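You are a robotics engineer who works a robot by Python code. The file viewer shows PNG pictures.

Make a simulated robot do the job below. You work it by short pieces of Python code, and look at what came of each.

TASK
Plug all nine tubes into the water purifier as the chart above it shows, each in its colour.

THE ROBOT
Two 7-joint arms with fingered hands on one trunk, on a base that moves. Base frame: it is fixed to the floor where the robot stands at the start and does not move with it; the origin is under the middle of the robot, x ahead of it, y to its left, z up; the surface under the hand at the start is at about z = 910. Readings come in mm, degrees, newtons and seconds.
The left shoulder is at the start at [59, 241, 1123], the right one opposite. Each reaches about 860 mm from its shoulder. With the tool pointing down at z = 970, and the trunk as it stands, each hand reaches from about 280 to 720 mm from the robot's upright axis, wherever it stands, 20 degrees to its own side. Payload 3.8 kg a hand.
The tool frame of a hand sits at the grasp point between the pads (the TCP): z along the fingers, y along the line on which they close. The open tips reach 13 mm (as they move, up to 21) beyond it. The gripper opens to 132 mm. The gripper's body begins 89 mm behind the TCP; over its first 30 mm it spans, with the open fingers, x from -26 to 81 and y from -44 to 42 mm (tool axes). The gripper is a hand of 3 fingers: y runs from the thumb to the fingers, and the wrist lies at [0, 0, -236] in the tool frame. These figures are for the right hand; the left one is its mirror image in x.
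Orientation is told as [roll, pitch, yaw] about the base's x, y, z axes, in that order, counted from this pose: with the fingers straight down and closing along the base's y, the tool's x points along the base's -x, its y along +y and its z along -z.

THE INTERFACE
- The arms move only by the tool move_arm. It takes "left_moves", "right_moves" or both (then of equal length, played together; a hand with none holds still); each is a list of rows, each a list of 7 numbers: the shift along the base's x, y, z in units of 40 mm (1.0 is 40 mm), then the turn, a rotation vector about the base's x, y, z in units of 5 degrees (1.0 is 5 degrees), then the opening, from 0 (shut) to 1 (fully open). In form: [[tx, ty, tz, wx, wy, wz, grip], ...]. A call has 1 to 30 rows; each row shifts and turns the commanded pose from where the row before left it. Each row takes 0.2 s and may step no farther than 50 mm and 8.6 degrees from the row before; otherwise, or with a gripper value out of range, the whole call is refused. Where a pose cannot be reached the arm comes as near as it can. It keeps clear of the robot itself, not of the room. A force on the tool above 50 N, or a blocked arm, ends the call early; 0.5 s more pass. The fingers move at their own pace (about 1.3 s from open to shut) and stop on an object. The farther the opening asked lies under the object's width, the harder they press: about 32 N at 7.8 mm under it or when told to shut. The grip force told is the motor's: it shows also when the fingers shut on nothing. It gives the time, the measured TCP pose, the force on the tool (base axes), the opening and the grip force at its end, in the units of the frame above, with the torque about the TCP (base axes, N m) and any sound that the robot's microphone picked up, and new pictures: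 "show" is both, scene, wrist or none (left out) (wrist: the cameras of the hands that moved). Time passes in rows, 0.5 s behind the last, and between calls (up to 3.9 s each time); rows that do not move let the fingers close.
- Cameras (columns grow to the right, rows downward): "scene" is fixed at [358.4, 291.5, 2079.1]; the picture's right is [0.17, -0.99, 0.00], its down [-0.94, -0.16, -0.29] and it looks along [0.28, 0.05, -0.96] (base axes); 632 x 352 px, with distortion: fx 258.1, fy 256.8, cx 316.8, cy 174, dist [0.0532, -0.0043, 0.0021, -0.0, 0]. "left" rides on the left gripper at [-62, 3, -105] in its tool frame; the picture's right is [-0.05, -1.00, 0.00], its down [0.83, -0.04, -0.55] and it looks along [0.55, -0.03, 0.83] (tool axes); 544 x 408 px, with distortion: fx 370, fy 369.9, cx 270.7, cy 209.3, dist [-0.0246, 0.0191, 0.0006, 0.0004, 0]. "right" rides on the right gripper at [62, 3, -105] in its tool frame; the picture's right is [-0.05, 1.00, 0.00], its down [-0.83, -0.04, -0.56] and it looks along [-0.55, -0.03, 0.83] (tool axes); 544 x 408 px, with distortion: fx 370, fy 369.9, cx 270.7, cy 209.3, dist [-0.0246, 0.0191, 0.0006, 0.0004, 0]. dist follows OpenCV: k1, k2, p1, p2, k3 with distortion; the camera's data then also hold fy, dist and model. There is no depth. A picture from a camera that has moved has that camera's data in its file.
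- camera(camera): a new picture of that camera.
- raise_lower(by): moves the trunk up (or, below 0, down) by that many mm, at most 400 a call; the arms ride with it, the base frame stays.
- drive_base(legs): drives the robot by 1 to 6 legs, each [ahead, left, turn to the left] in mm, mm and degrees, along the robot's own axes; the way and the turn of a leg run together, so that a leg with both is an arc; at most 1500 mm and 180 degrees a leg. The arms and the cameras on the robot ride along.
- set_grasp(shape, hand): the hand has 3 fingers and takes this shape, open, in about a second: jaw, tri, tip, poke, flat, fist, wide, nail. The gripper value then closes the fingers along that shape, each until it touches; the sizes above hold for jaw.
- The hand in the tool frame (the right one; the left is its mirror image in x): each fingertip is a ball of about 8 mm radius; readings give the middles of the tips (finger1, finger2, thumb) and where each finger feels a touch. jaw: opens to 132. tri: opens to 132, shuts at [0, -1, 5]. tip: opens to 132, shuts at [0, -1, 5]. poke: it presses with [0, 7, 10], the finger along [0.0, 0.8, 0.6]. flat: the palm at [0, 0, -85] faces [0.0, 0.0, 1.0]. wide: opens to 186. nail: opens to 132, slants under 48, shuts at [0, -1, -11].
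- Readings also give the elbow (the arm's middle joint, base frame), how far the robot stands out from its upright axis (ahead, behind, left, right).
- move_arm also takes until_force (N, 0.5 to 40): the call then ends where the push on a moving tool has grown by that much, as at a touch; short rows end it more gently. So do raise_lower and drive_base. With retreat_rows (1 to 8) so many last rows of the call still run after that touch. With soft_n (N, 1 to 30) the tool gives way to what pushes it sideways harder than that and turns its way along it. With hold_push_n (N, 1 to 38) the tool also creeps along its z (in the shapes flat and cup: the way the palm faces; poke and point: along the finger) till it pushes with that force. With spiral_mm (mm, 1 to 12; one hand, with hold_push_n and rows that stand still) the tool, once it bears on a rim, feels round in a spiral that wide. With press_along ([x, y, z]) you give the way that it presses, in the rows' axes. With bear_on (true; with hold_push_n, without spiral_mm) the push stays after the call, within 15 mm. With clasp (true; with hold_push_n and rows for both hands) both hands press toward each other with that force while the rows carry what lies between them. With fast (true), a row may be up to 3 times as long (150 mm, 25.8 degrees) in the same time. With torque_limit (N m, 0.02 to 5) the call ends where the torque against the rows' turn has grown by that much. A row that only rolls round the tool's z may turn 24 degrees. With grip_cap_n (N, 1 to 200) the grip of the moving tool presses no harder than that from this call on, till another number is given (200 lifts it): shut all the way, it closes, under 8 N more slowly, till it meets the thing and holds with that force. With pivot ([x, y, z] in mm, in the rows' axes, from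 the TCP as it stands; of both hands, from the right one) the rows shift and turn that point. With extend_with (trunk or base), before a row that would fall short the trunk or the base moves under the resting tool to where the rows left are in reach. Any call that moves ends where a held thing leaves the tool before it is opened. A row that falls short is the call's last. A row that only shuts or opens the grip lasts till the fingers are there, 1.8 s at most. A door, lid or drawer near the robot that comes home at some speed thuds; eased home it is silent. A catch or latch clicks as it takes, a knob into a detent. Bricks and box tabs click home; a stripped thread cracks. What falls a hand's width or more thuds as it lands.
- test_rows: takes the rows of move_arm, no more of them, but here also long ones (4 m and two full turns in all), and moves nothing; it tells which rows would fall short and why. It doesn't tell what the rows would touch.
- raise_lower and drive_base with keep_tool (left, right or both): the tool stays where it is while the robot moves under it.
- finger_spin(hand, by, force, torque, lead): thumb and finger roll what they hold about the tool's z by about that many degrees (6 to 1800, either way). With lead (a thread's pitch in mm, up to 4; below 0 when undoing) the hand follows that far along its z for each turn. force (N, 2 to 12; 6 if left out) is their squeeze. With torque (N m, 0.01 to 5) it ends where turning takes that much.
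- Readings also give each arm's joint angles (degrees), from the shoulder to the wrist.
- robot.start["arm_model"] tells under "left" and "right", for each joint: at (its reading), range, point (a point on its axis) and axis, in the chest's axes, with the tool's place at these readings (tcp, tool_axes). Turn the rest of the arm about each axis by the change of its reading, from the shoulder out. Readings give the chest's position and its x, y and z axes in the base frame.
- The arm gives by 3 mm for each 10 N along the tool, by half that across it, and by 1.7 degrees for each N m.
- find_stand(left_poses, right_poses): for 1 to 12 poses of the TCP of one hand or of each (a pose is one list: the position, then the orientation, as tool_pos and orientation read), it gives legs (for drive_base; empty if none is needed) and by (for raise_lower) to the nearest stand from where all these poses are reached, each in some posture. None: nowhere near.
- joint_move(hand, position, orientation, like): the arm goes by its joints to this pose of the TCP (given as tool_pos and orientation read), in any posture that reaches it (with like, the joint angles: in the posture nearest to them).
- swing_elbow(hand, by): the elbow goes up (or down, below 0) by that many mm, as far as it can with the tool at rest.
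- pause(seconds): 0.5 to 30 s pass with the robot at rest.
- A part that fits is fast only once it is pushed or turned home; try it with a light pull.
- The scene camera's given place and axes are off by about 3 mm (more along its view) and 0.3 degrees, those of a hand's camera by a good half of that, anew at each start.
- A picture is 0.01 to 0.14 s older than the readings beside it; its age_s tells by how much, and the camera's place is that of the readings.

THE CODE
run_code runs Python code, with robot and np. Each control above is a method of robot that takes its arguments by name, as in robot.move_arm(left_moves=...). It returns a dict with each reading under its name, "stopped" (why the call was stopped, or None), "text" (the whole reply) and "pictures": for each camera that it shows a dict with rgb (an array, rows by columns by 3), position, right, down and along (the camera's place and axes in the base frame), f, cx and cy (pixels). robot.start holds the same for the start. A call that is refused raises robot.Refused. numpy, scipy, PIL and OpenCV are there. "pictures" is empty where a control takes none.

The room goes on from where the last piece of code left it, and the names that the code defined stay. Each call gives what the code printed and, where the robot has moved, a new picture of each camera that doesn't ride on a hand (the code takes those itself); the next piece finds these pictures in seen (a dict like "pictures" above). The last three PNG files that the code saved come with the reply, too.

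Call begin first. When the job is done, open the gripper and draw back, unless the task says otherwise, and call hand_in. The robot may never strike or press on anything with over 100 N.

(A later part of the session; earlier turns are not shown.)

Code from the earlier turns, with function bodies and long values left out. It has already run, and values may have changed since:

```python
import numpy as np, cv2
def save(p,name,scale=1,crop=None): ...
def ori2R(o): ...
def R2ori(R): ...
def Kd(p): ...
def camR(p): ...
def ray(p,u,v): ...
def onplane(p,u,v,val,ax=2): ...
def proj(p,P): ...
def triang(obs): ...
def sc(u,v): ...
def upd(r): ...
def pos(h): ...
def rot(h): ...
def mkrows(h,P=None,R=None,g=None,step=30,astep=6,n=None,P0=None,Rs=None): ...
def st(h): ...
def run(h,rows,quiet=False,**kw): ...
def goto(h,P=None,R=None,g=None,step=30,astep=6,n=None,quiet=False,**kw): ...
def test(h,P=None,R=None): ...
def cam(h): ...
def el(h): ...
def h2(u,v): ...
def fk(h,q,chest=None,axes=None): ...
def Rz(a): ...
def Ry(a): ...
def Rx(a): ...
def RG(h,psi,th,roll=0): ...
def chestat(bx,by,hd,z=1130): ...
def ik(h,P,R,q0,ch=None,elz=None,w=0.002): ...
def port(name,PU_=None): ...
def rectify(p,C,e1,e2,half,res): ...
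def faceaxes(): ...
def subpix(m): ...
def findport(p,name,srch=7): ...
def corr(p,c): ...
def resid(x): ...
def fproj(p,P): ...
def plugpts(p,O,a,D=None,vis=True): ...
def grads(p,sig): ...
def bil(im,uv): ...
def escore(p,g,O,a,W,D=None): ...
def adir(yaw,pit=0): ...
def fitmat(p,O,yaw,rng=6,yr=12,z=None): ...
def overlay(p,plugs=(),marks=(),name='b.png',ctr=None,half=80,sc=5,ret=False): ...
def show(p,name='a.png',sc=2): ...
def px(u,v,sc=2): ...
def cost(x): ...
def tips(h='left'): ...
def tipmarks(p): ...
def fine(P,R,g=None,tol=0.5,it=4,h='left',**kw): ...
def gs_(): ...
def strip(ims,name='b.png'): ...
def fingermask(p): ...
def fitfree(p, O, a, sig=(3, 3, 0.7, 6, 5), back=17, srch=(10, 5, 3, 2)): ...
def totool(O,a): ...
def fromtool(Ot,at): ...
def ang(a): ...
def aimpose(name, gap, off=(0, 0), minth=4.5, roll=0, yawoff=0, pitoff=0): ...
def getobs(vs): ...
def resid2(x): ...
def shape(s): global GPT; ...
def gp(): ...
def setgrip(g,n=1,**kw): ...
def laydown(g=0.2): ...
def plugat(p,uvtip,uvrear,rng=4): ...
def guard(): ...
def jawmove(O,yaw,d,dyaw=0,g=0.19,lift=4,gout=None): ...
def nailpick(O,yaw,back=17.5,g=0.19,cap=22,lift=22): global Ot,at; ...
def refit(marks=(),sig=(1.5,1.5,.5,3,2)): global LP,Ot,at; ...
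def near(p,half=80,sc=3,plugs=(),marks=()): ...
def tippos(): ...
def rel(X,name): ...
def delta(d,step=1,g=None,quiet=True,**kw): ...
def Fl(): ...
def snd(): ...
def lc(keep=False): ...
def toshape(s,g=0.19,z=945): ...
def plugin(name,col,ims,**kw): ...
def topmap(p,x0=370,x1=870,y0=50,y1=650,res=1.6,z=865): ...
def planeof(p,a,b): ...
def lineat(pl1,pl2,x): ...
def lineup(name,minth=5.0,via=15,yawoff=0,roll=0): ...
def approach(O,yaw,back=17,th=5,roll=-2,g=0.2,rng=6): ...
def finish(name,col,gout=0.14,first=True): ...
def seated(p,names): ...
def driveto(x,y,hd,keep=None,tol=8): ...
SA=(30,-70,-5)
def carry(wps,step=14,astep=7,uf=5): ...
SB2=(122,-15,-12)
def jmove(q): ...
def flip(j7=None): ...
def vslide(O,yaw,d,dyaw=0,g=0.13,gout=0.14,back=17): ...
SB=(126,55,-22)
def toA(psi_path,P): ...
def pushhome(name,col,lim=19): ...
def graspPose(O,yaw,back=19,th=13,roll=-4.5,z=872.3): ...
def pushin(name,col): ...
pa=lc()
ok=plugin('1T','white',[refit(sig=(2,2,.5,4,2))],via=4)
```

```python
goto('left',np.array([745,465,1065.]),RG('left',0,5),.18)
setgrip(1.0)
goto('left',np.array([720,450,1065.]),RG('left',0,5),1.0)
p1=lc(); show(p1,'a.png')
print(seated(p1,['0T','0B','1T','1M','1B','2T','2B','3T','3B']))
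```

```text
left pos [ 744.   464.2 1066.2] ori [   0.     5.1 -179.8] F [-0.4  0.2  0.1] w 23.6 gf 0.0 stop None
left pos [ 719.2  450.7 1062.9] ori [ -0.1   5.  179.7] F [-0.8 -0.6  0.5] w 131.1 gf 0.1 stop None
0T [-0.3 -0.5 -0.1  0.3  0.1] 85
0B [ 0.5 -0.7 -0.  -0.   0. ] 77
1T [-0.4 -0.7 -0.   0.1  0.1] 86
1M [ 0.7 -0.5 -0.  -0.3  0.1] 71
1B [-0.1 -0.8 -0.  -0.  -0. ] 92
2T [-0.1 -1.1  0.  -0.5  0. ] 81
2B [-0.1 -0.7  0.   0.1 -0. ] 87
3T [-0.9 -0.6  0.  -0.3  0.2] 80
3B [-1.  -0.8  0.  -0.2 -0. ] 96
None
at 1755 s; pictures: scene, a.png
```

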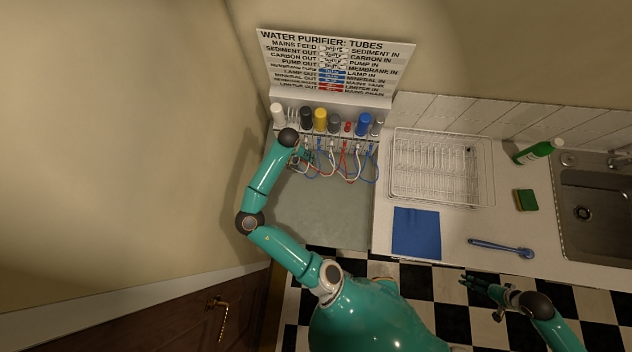

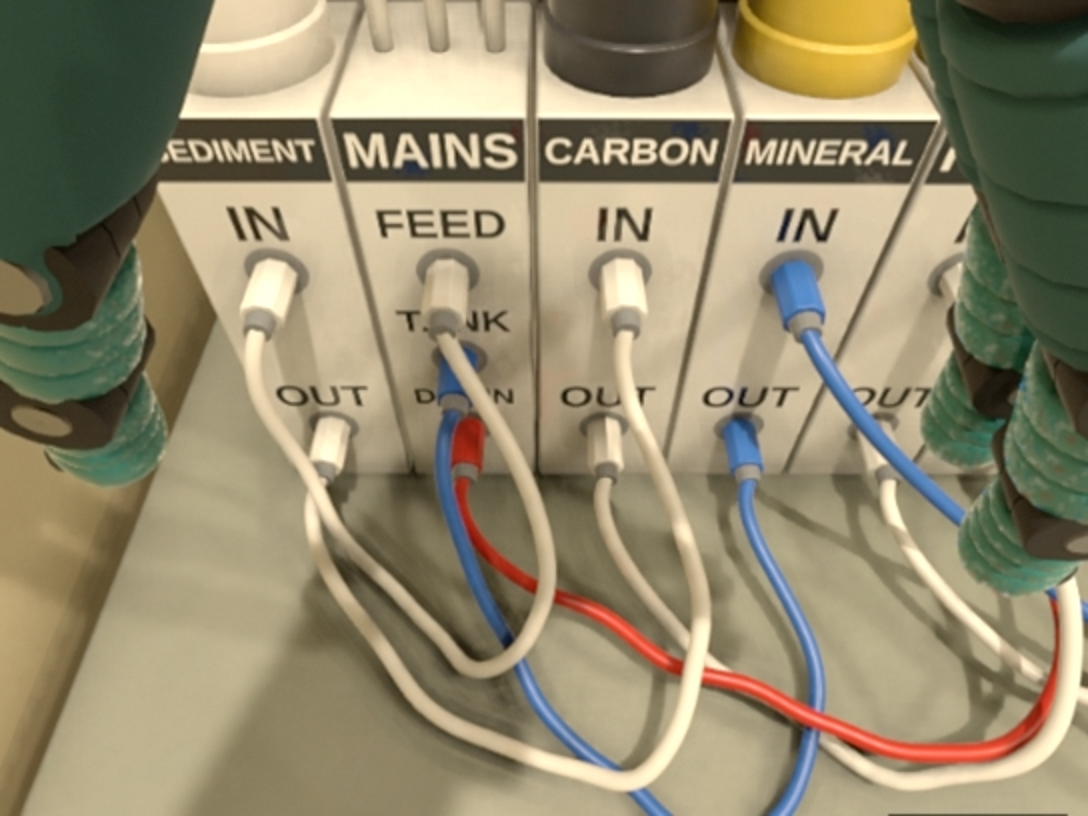

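```python
goto('left',np.array([720,330,1068.]),RG('left',0,5),1.0)
p2=lc(); show(p2,'a.png')
seated(p2,['2T','2B','3T','3B','4T','4B','5T','5B'])
goto('left',np.array([725,215,1068.]),RG('left',0,5),1.0)
p3=lc(); show(p3,'b.png')
seated(p3,['4T','4B','5T','5B','6T','6M','6B','7T','7B'])
```

```text
left pos [ 721.3  330.1 1070.6] ori [   0.1    4.7 -179.7] F [-0.2  0.8 -0.3] w 131.1 gf 0.1 stop None
2T [-0.4  0.4  0.   0.6  0.1] 85
2B [-0.1  0.3  0.  -0.1  0. ] 77
3T [-1.7  0.5 -0.   0.1 -0. ] 82
3B [-1.   0.1 -0.  -0.1  0. ] 85
4T [-0.7  0.5 -0.  -0.1  0. ] 82
4B [-0.8  0.2 -0.   0.4 -0. ] 83
5T [-1.1  0.6 -0.1  0.2  0.1] 80
5B [-1.   0.3 -0.   0.  -0. ] 96
left pos [ 723.7  215.6 1067. ] ori [  0.1   4.8 179.9] F [ 0.3  0.5 -0.2] w 131.1 gf 0.1 stop None
4T [-1.1 -0.4 -0.1  0.   0.1] 84
4B [-1.1 -0.6 -0.   0.2  0.1] 86
5T [-2.  -0.5 -0.1 -0.2  0. ] 79
5B [4.1 0.2 0.  0.1 0. ] 72
6T [-1.5 -1.1  0.   0.   0. ] 74
6M [-1.4 -0.5 -0.   0.1 -0.1] 81
6B [ 3.2 -0.9  0.  -0.5 -0. ] 82
7T [-1.7 -0.8  0.1 -0.1  0.2] 78
7B [-1.3 -1.   0.  -0.3 -0. ] 92
at 1757 s; pictures: scene, a.png, b.png
```

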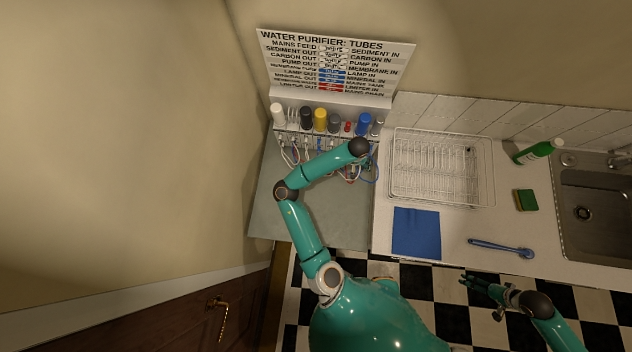

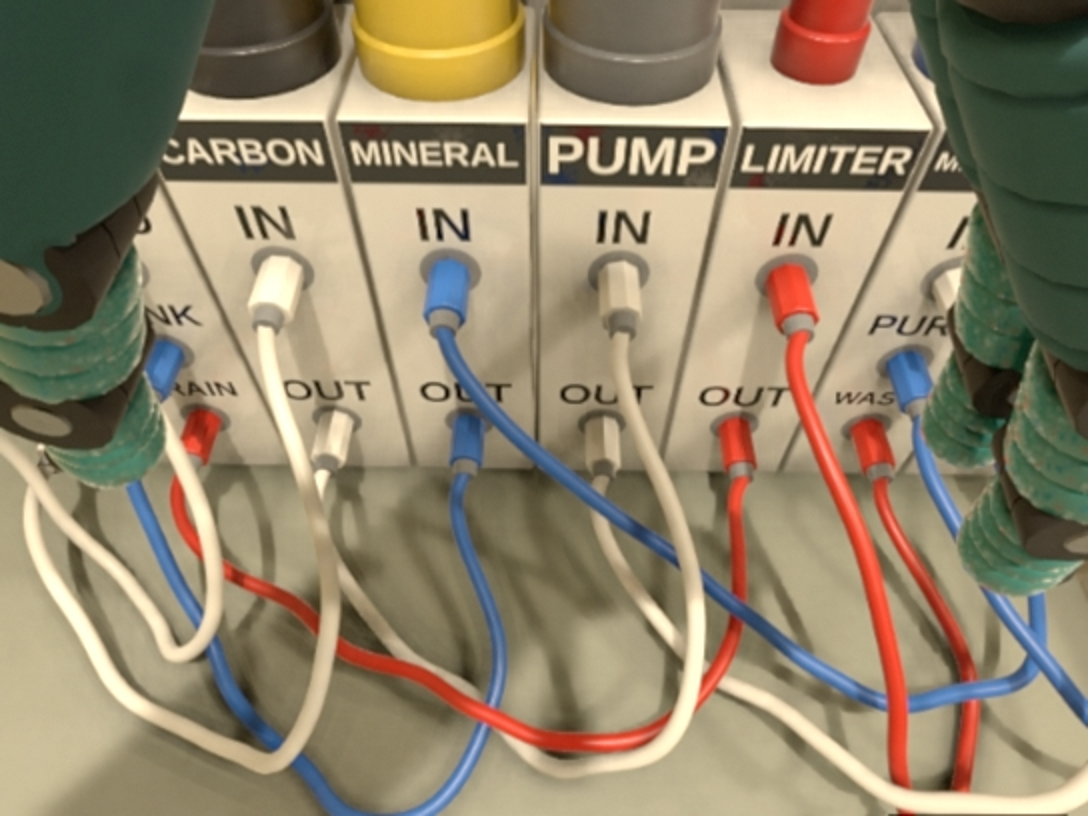

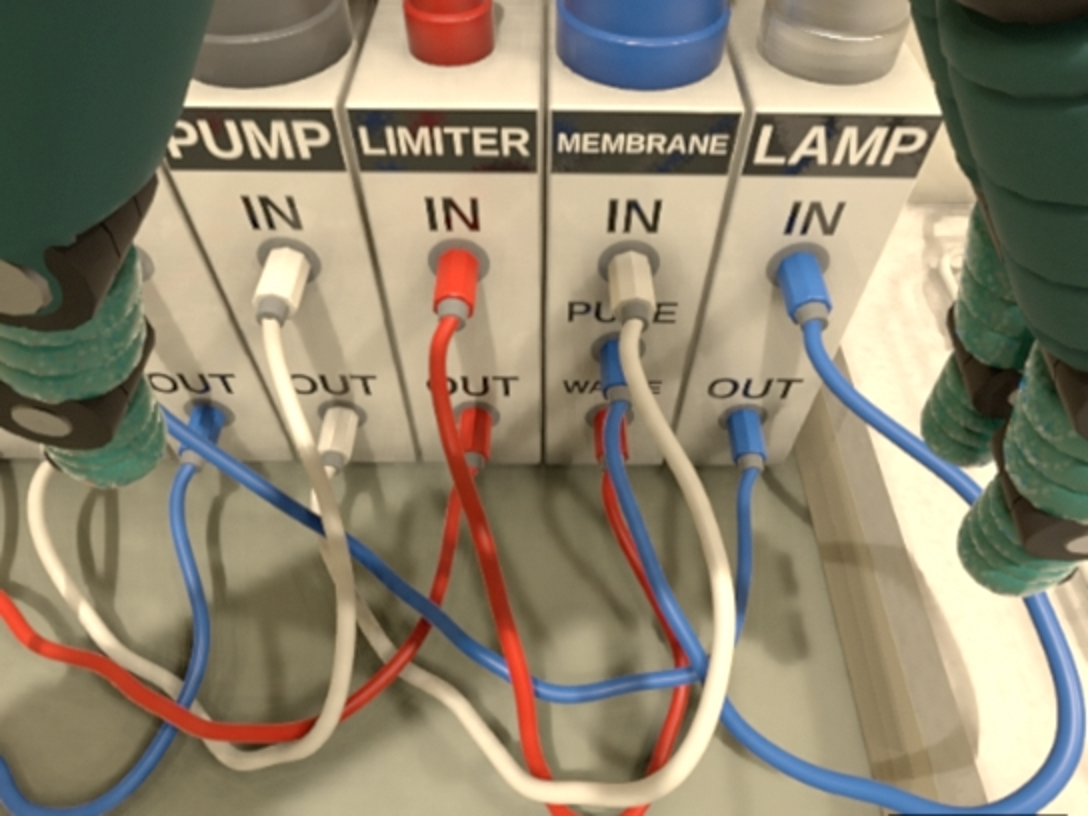

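```python
seated(p2,['6B','6M','1B','1M'])
from PIL import Image
im=Image.fromarray(p2['rgb'][::-1,::-1].copy()).crop((330,110,490,260)).resize((960,900),Image.BICUBIC); im.save('a.png')
s=cam('scene')
Image.fromarray(s['rgb']).crop((245,20,425,200)).resize((1080,1080),Image.LANCZOS).save('b.png')
```

```text
6B [-0.2 -0.6  0.1 -0.3  0.1] 89
6M [ 0.2 -0.1  0.   0.1 -0. ] 68
1B [4.3 0.5 0.1 0.4 0. ] 85
1M [-0.4  0.6  0.1  0.2  0. ] 57
at 1757 s; pictures: a.png, b.png
```

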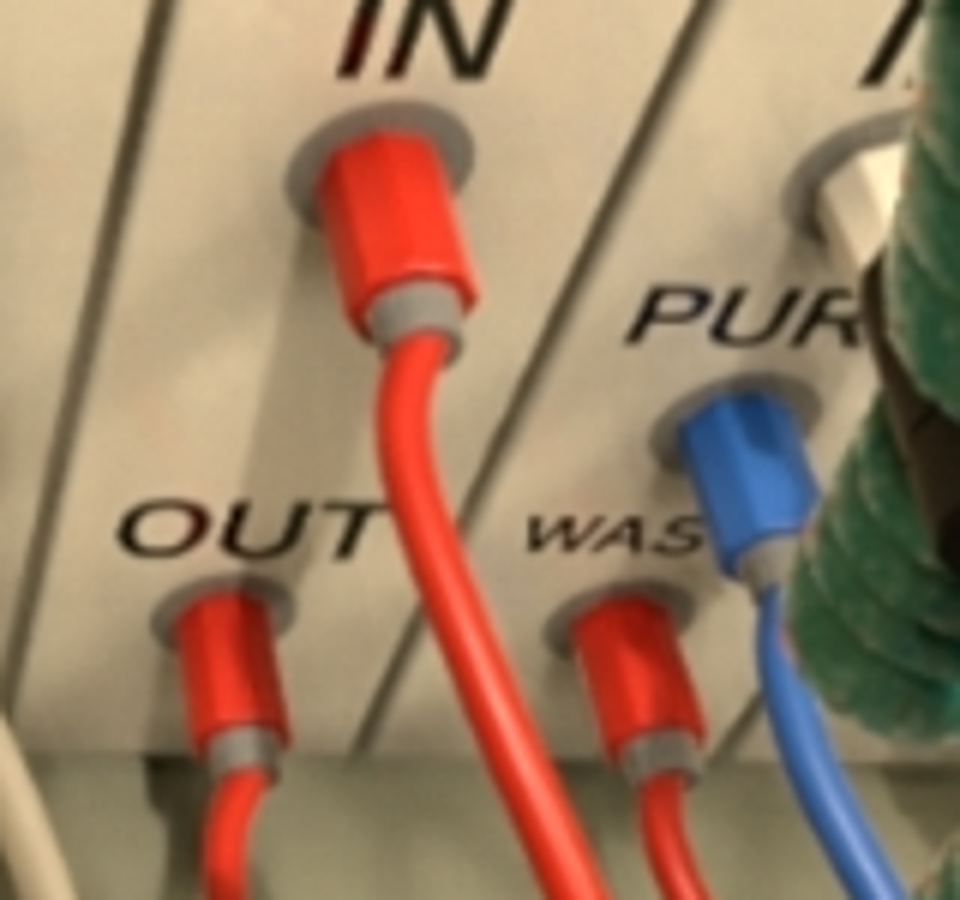

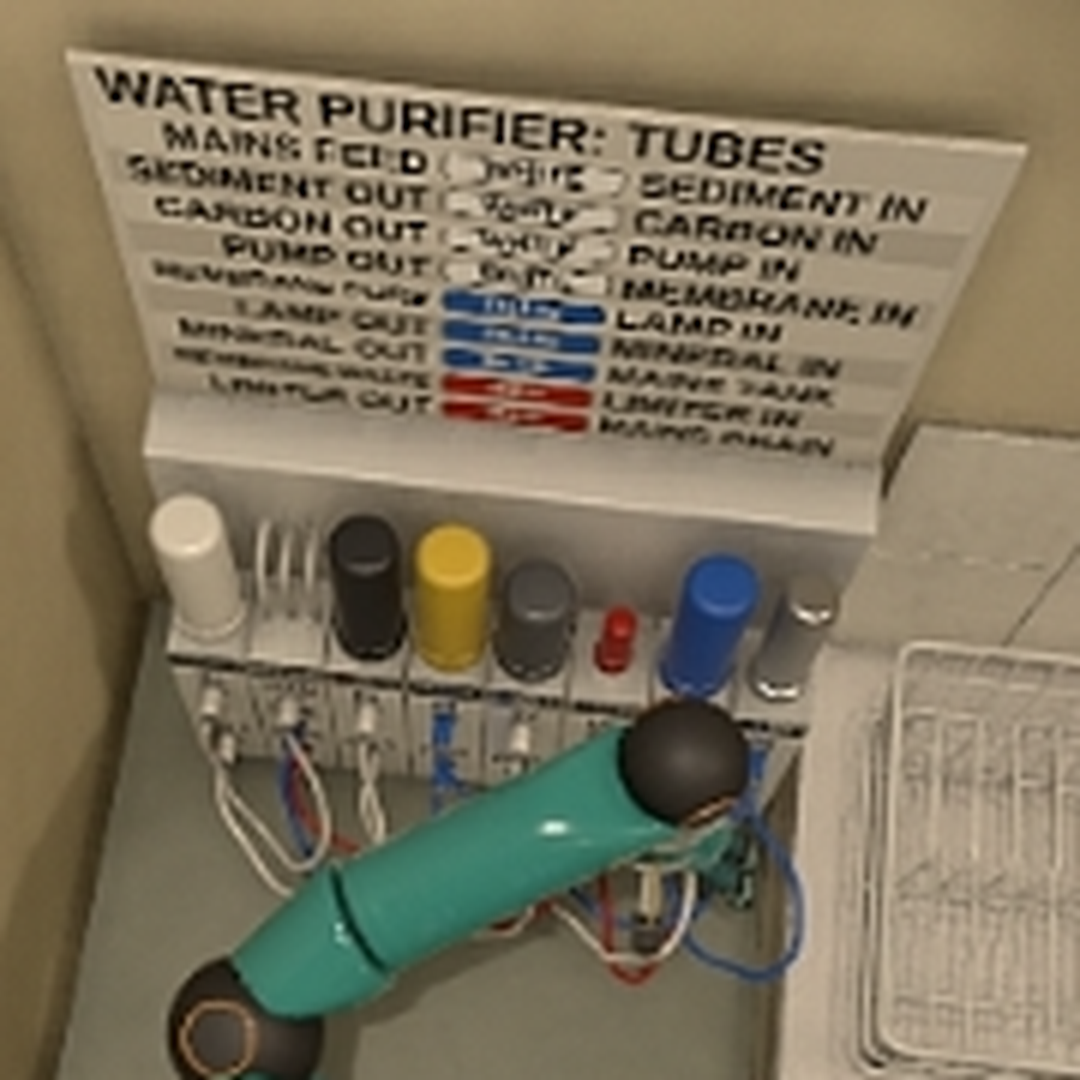

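```python
goto('left',np.array([680,300,1075.]),RG('left',0,5),1.0)
driveto(*SA)
r=robot.pause(seconds=3)
print(r['text'][:900])
p4=lc(); show(p4,'a.png')
s=cam('scene')
Image.fromarray(s['rgb']).crop((245,90,425,260)).resize((1080,1020),Image.LANCZOS).save('b.png')
```

```text
left pos [ 677.5  301.5 1073.2] ori [  0.3   5.5 179.8] F [0.4 0.3 0.5] w 131.1 gf 0.1 stop None
base [29.4, -70.4, -5.2] elbow [210.7, 455.0, 1229.0]
t: 1763.8
left_tool_pos: [486.5, 324.6, 1072.9]
left_orientation: [0.3, 5.3, -163.4]
left_force: [-0.1, -0.1, -0.6]
left_mean force: [-0.15, 0.09, 0.01]
left_ft_torque: [0.01, 0.02, 0.01]
left_gripper_width: 131.1
left_gripper_force: 0.0
left_shape: nail
left_fingertips: [[-13.2, 73.3, 5.3], [12.1, 73.9, 5.3], [-0.3, -74.8, 3.9]]
left_joint angles: [82.3, 105.1, -42.3, 106.1, -73.6, 100.0, 139.8]
left_elbow: [210.7, 455.0, 1229.0]
right_tool_pos: [337.6, -377.3, 1028.9]
right_orientation: [-0.1, 0.1, -5.0]
right_force: [-0.9, 0.6, -0.2]
right_mean force: [-0.17, -0.07, -0.15]
right_ft_torque: [0.02, 0.02, 0.0]
right_gripper_width: 132.0
right_gripper_force: 0.0
right_shape: jaw
right_fingertips: [[12.1, 74.3, 4.9], [-11.9, 73.9, 5.1], [-0.1, -75.3, 4.2]]
right_joint angles: [92.0, 97.7, -47.5, 133.9, 114.7, -96.1, -27.1]
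right_elbow: [159.8, -613.8, 1222.5]
trunk travel left (down, up):
at 1764 s; pictures: scene, a.png, b.png
```

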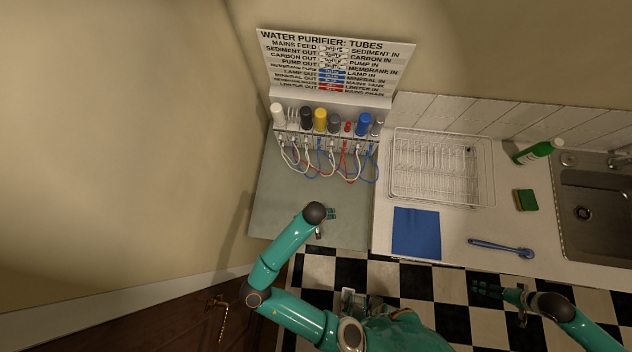

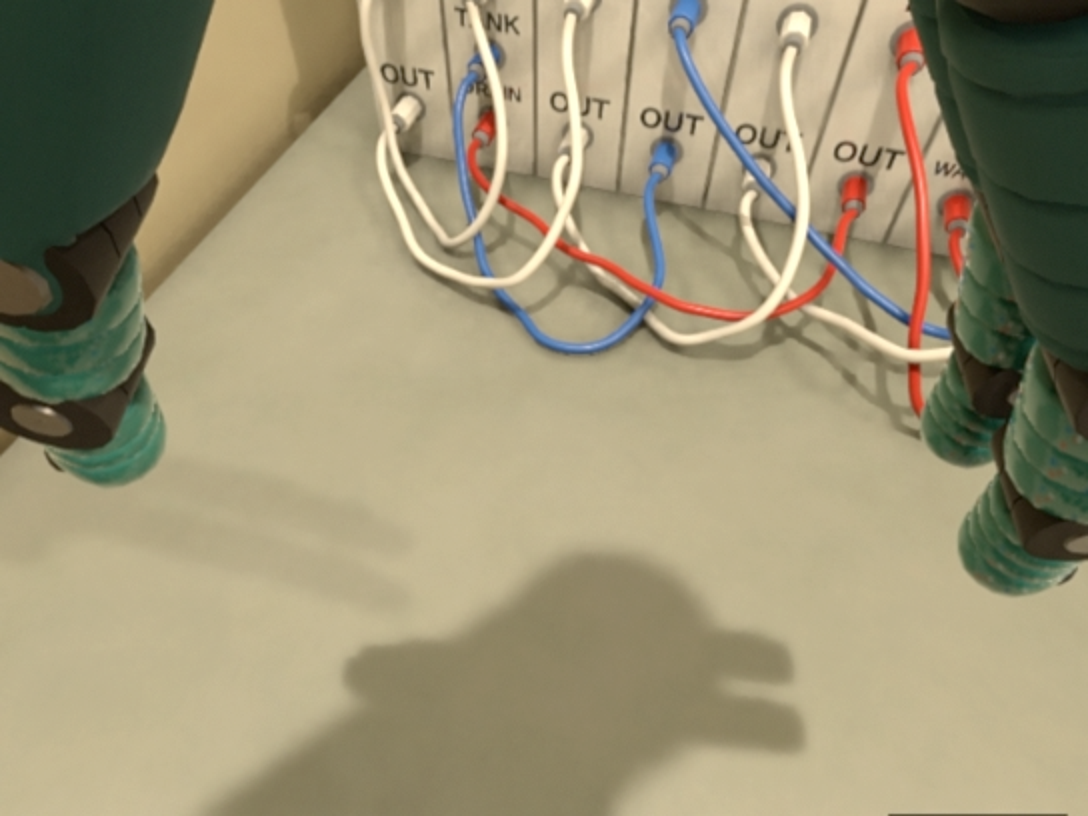

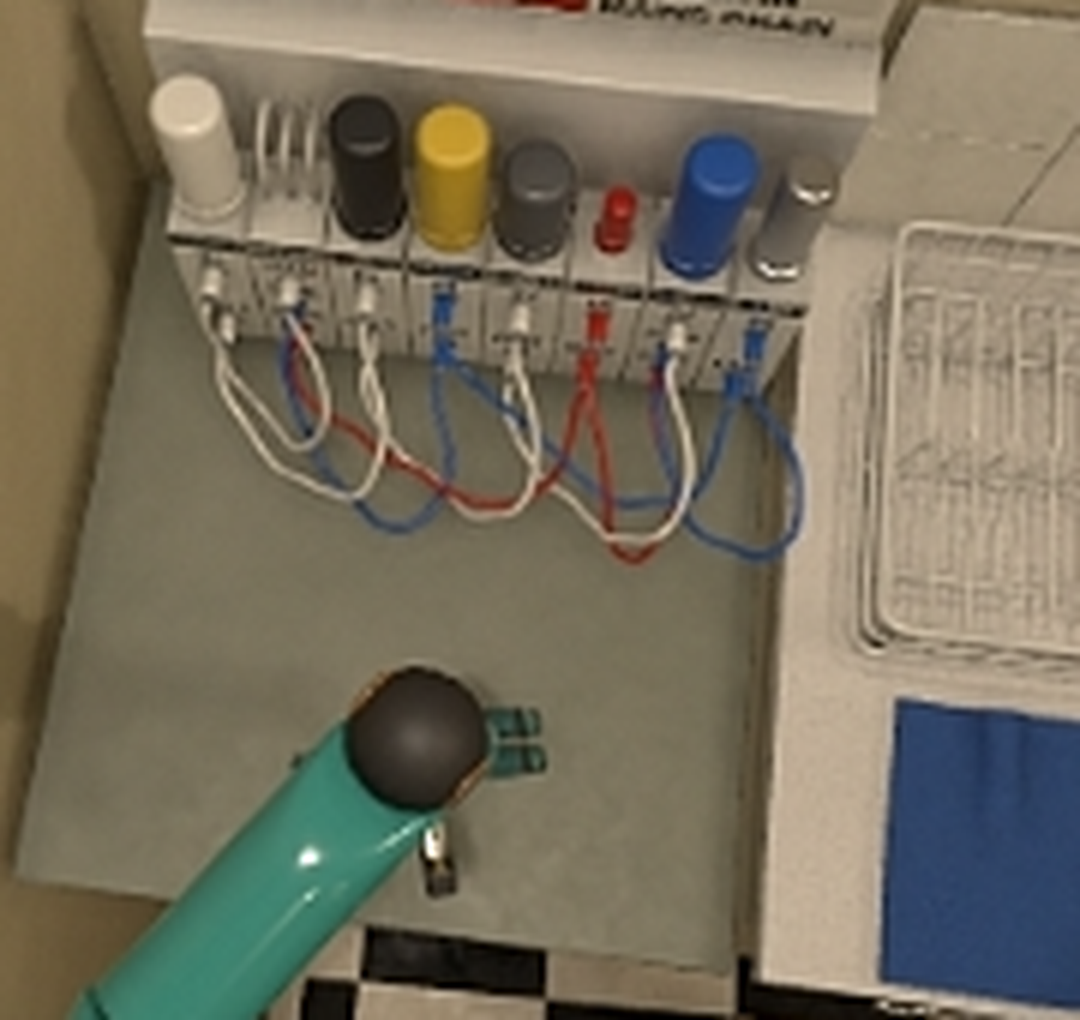

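Request:
hand_in()

```text
Handed in.
```

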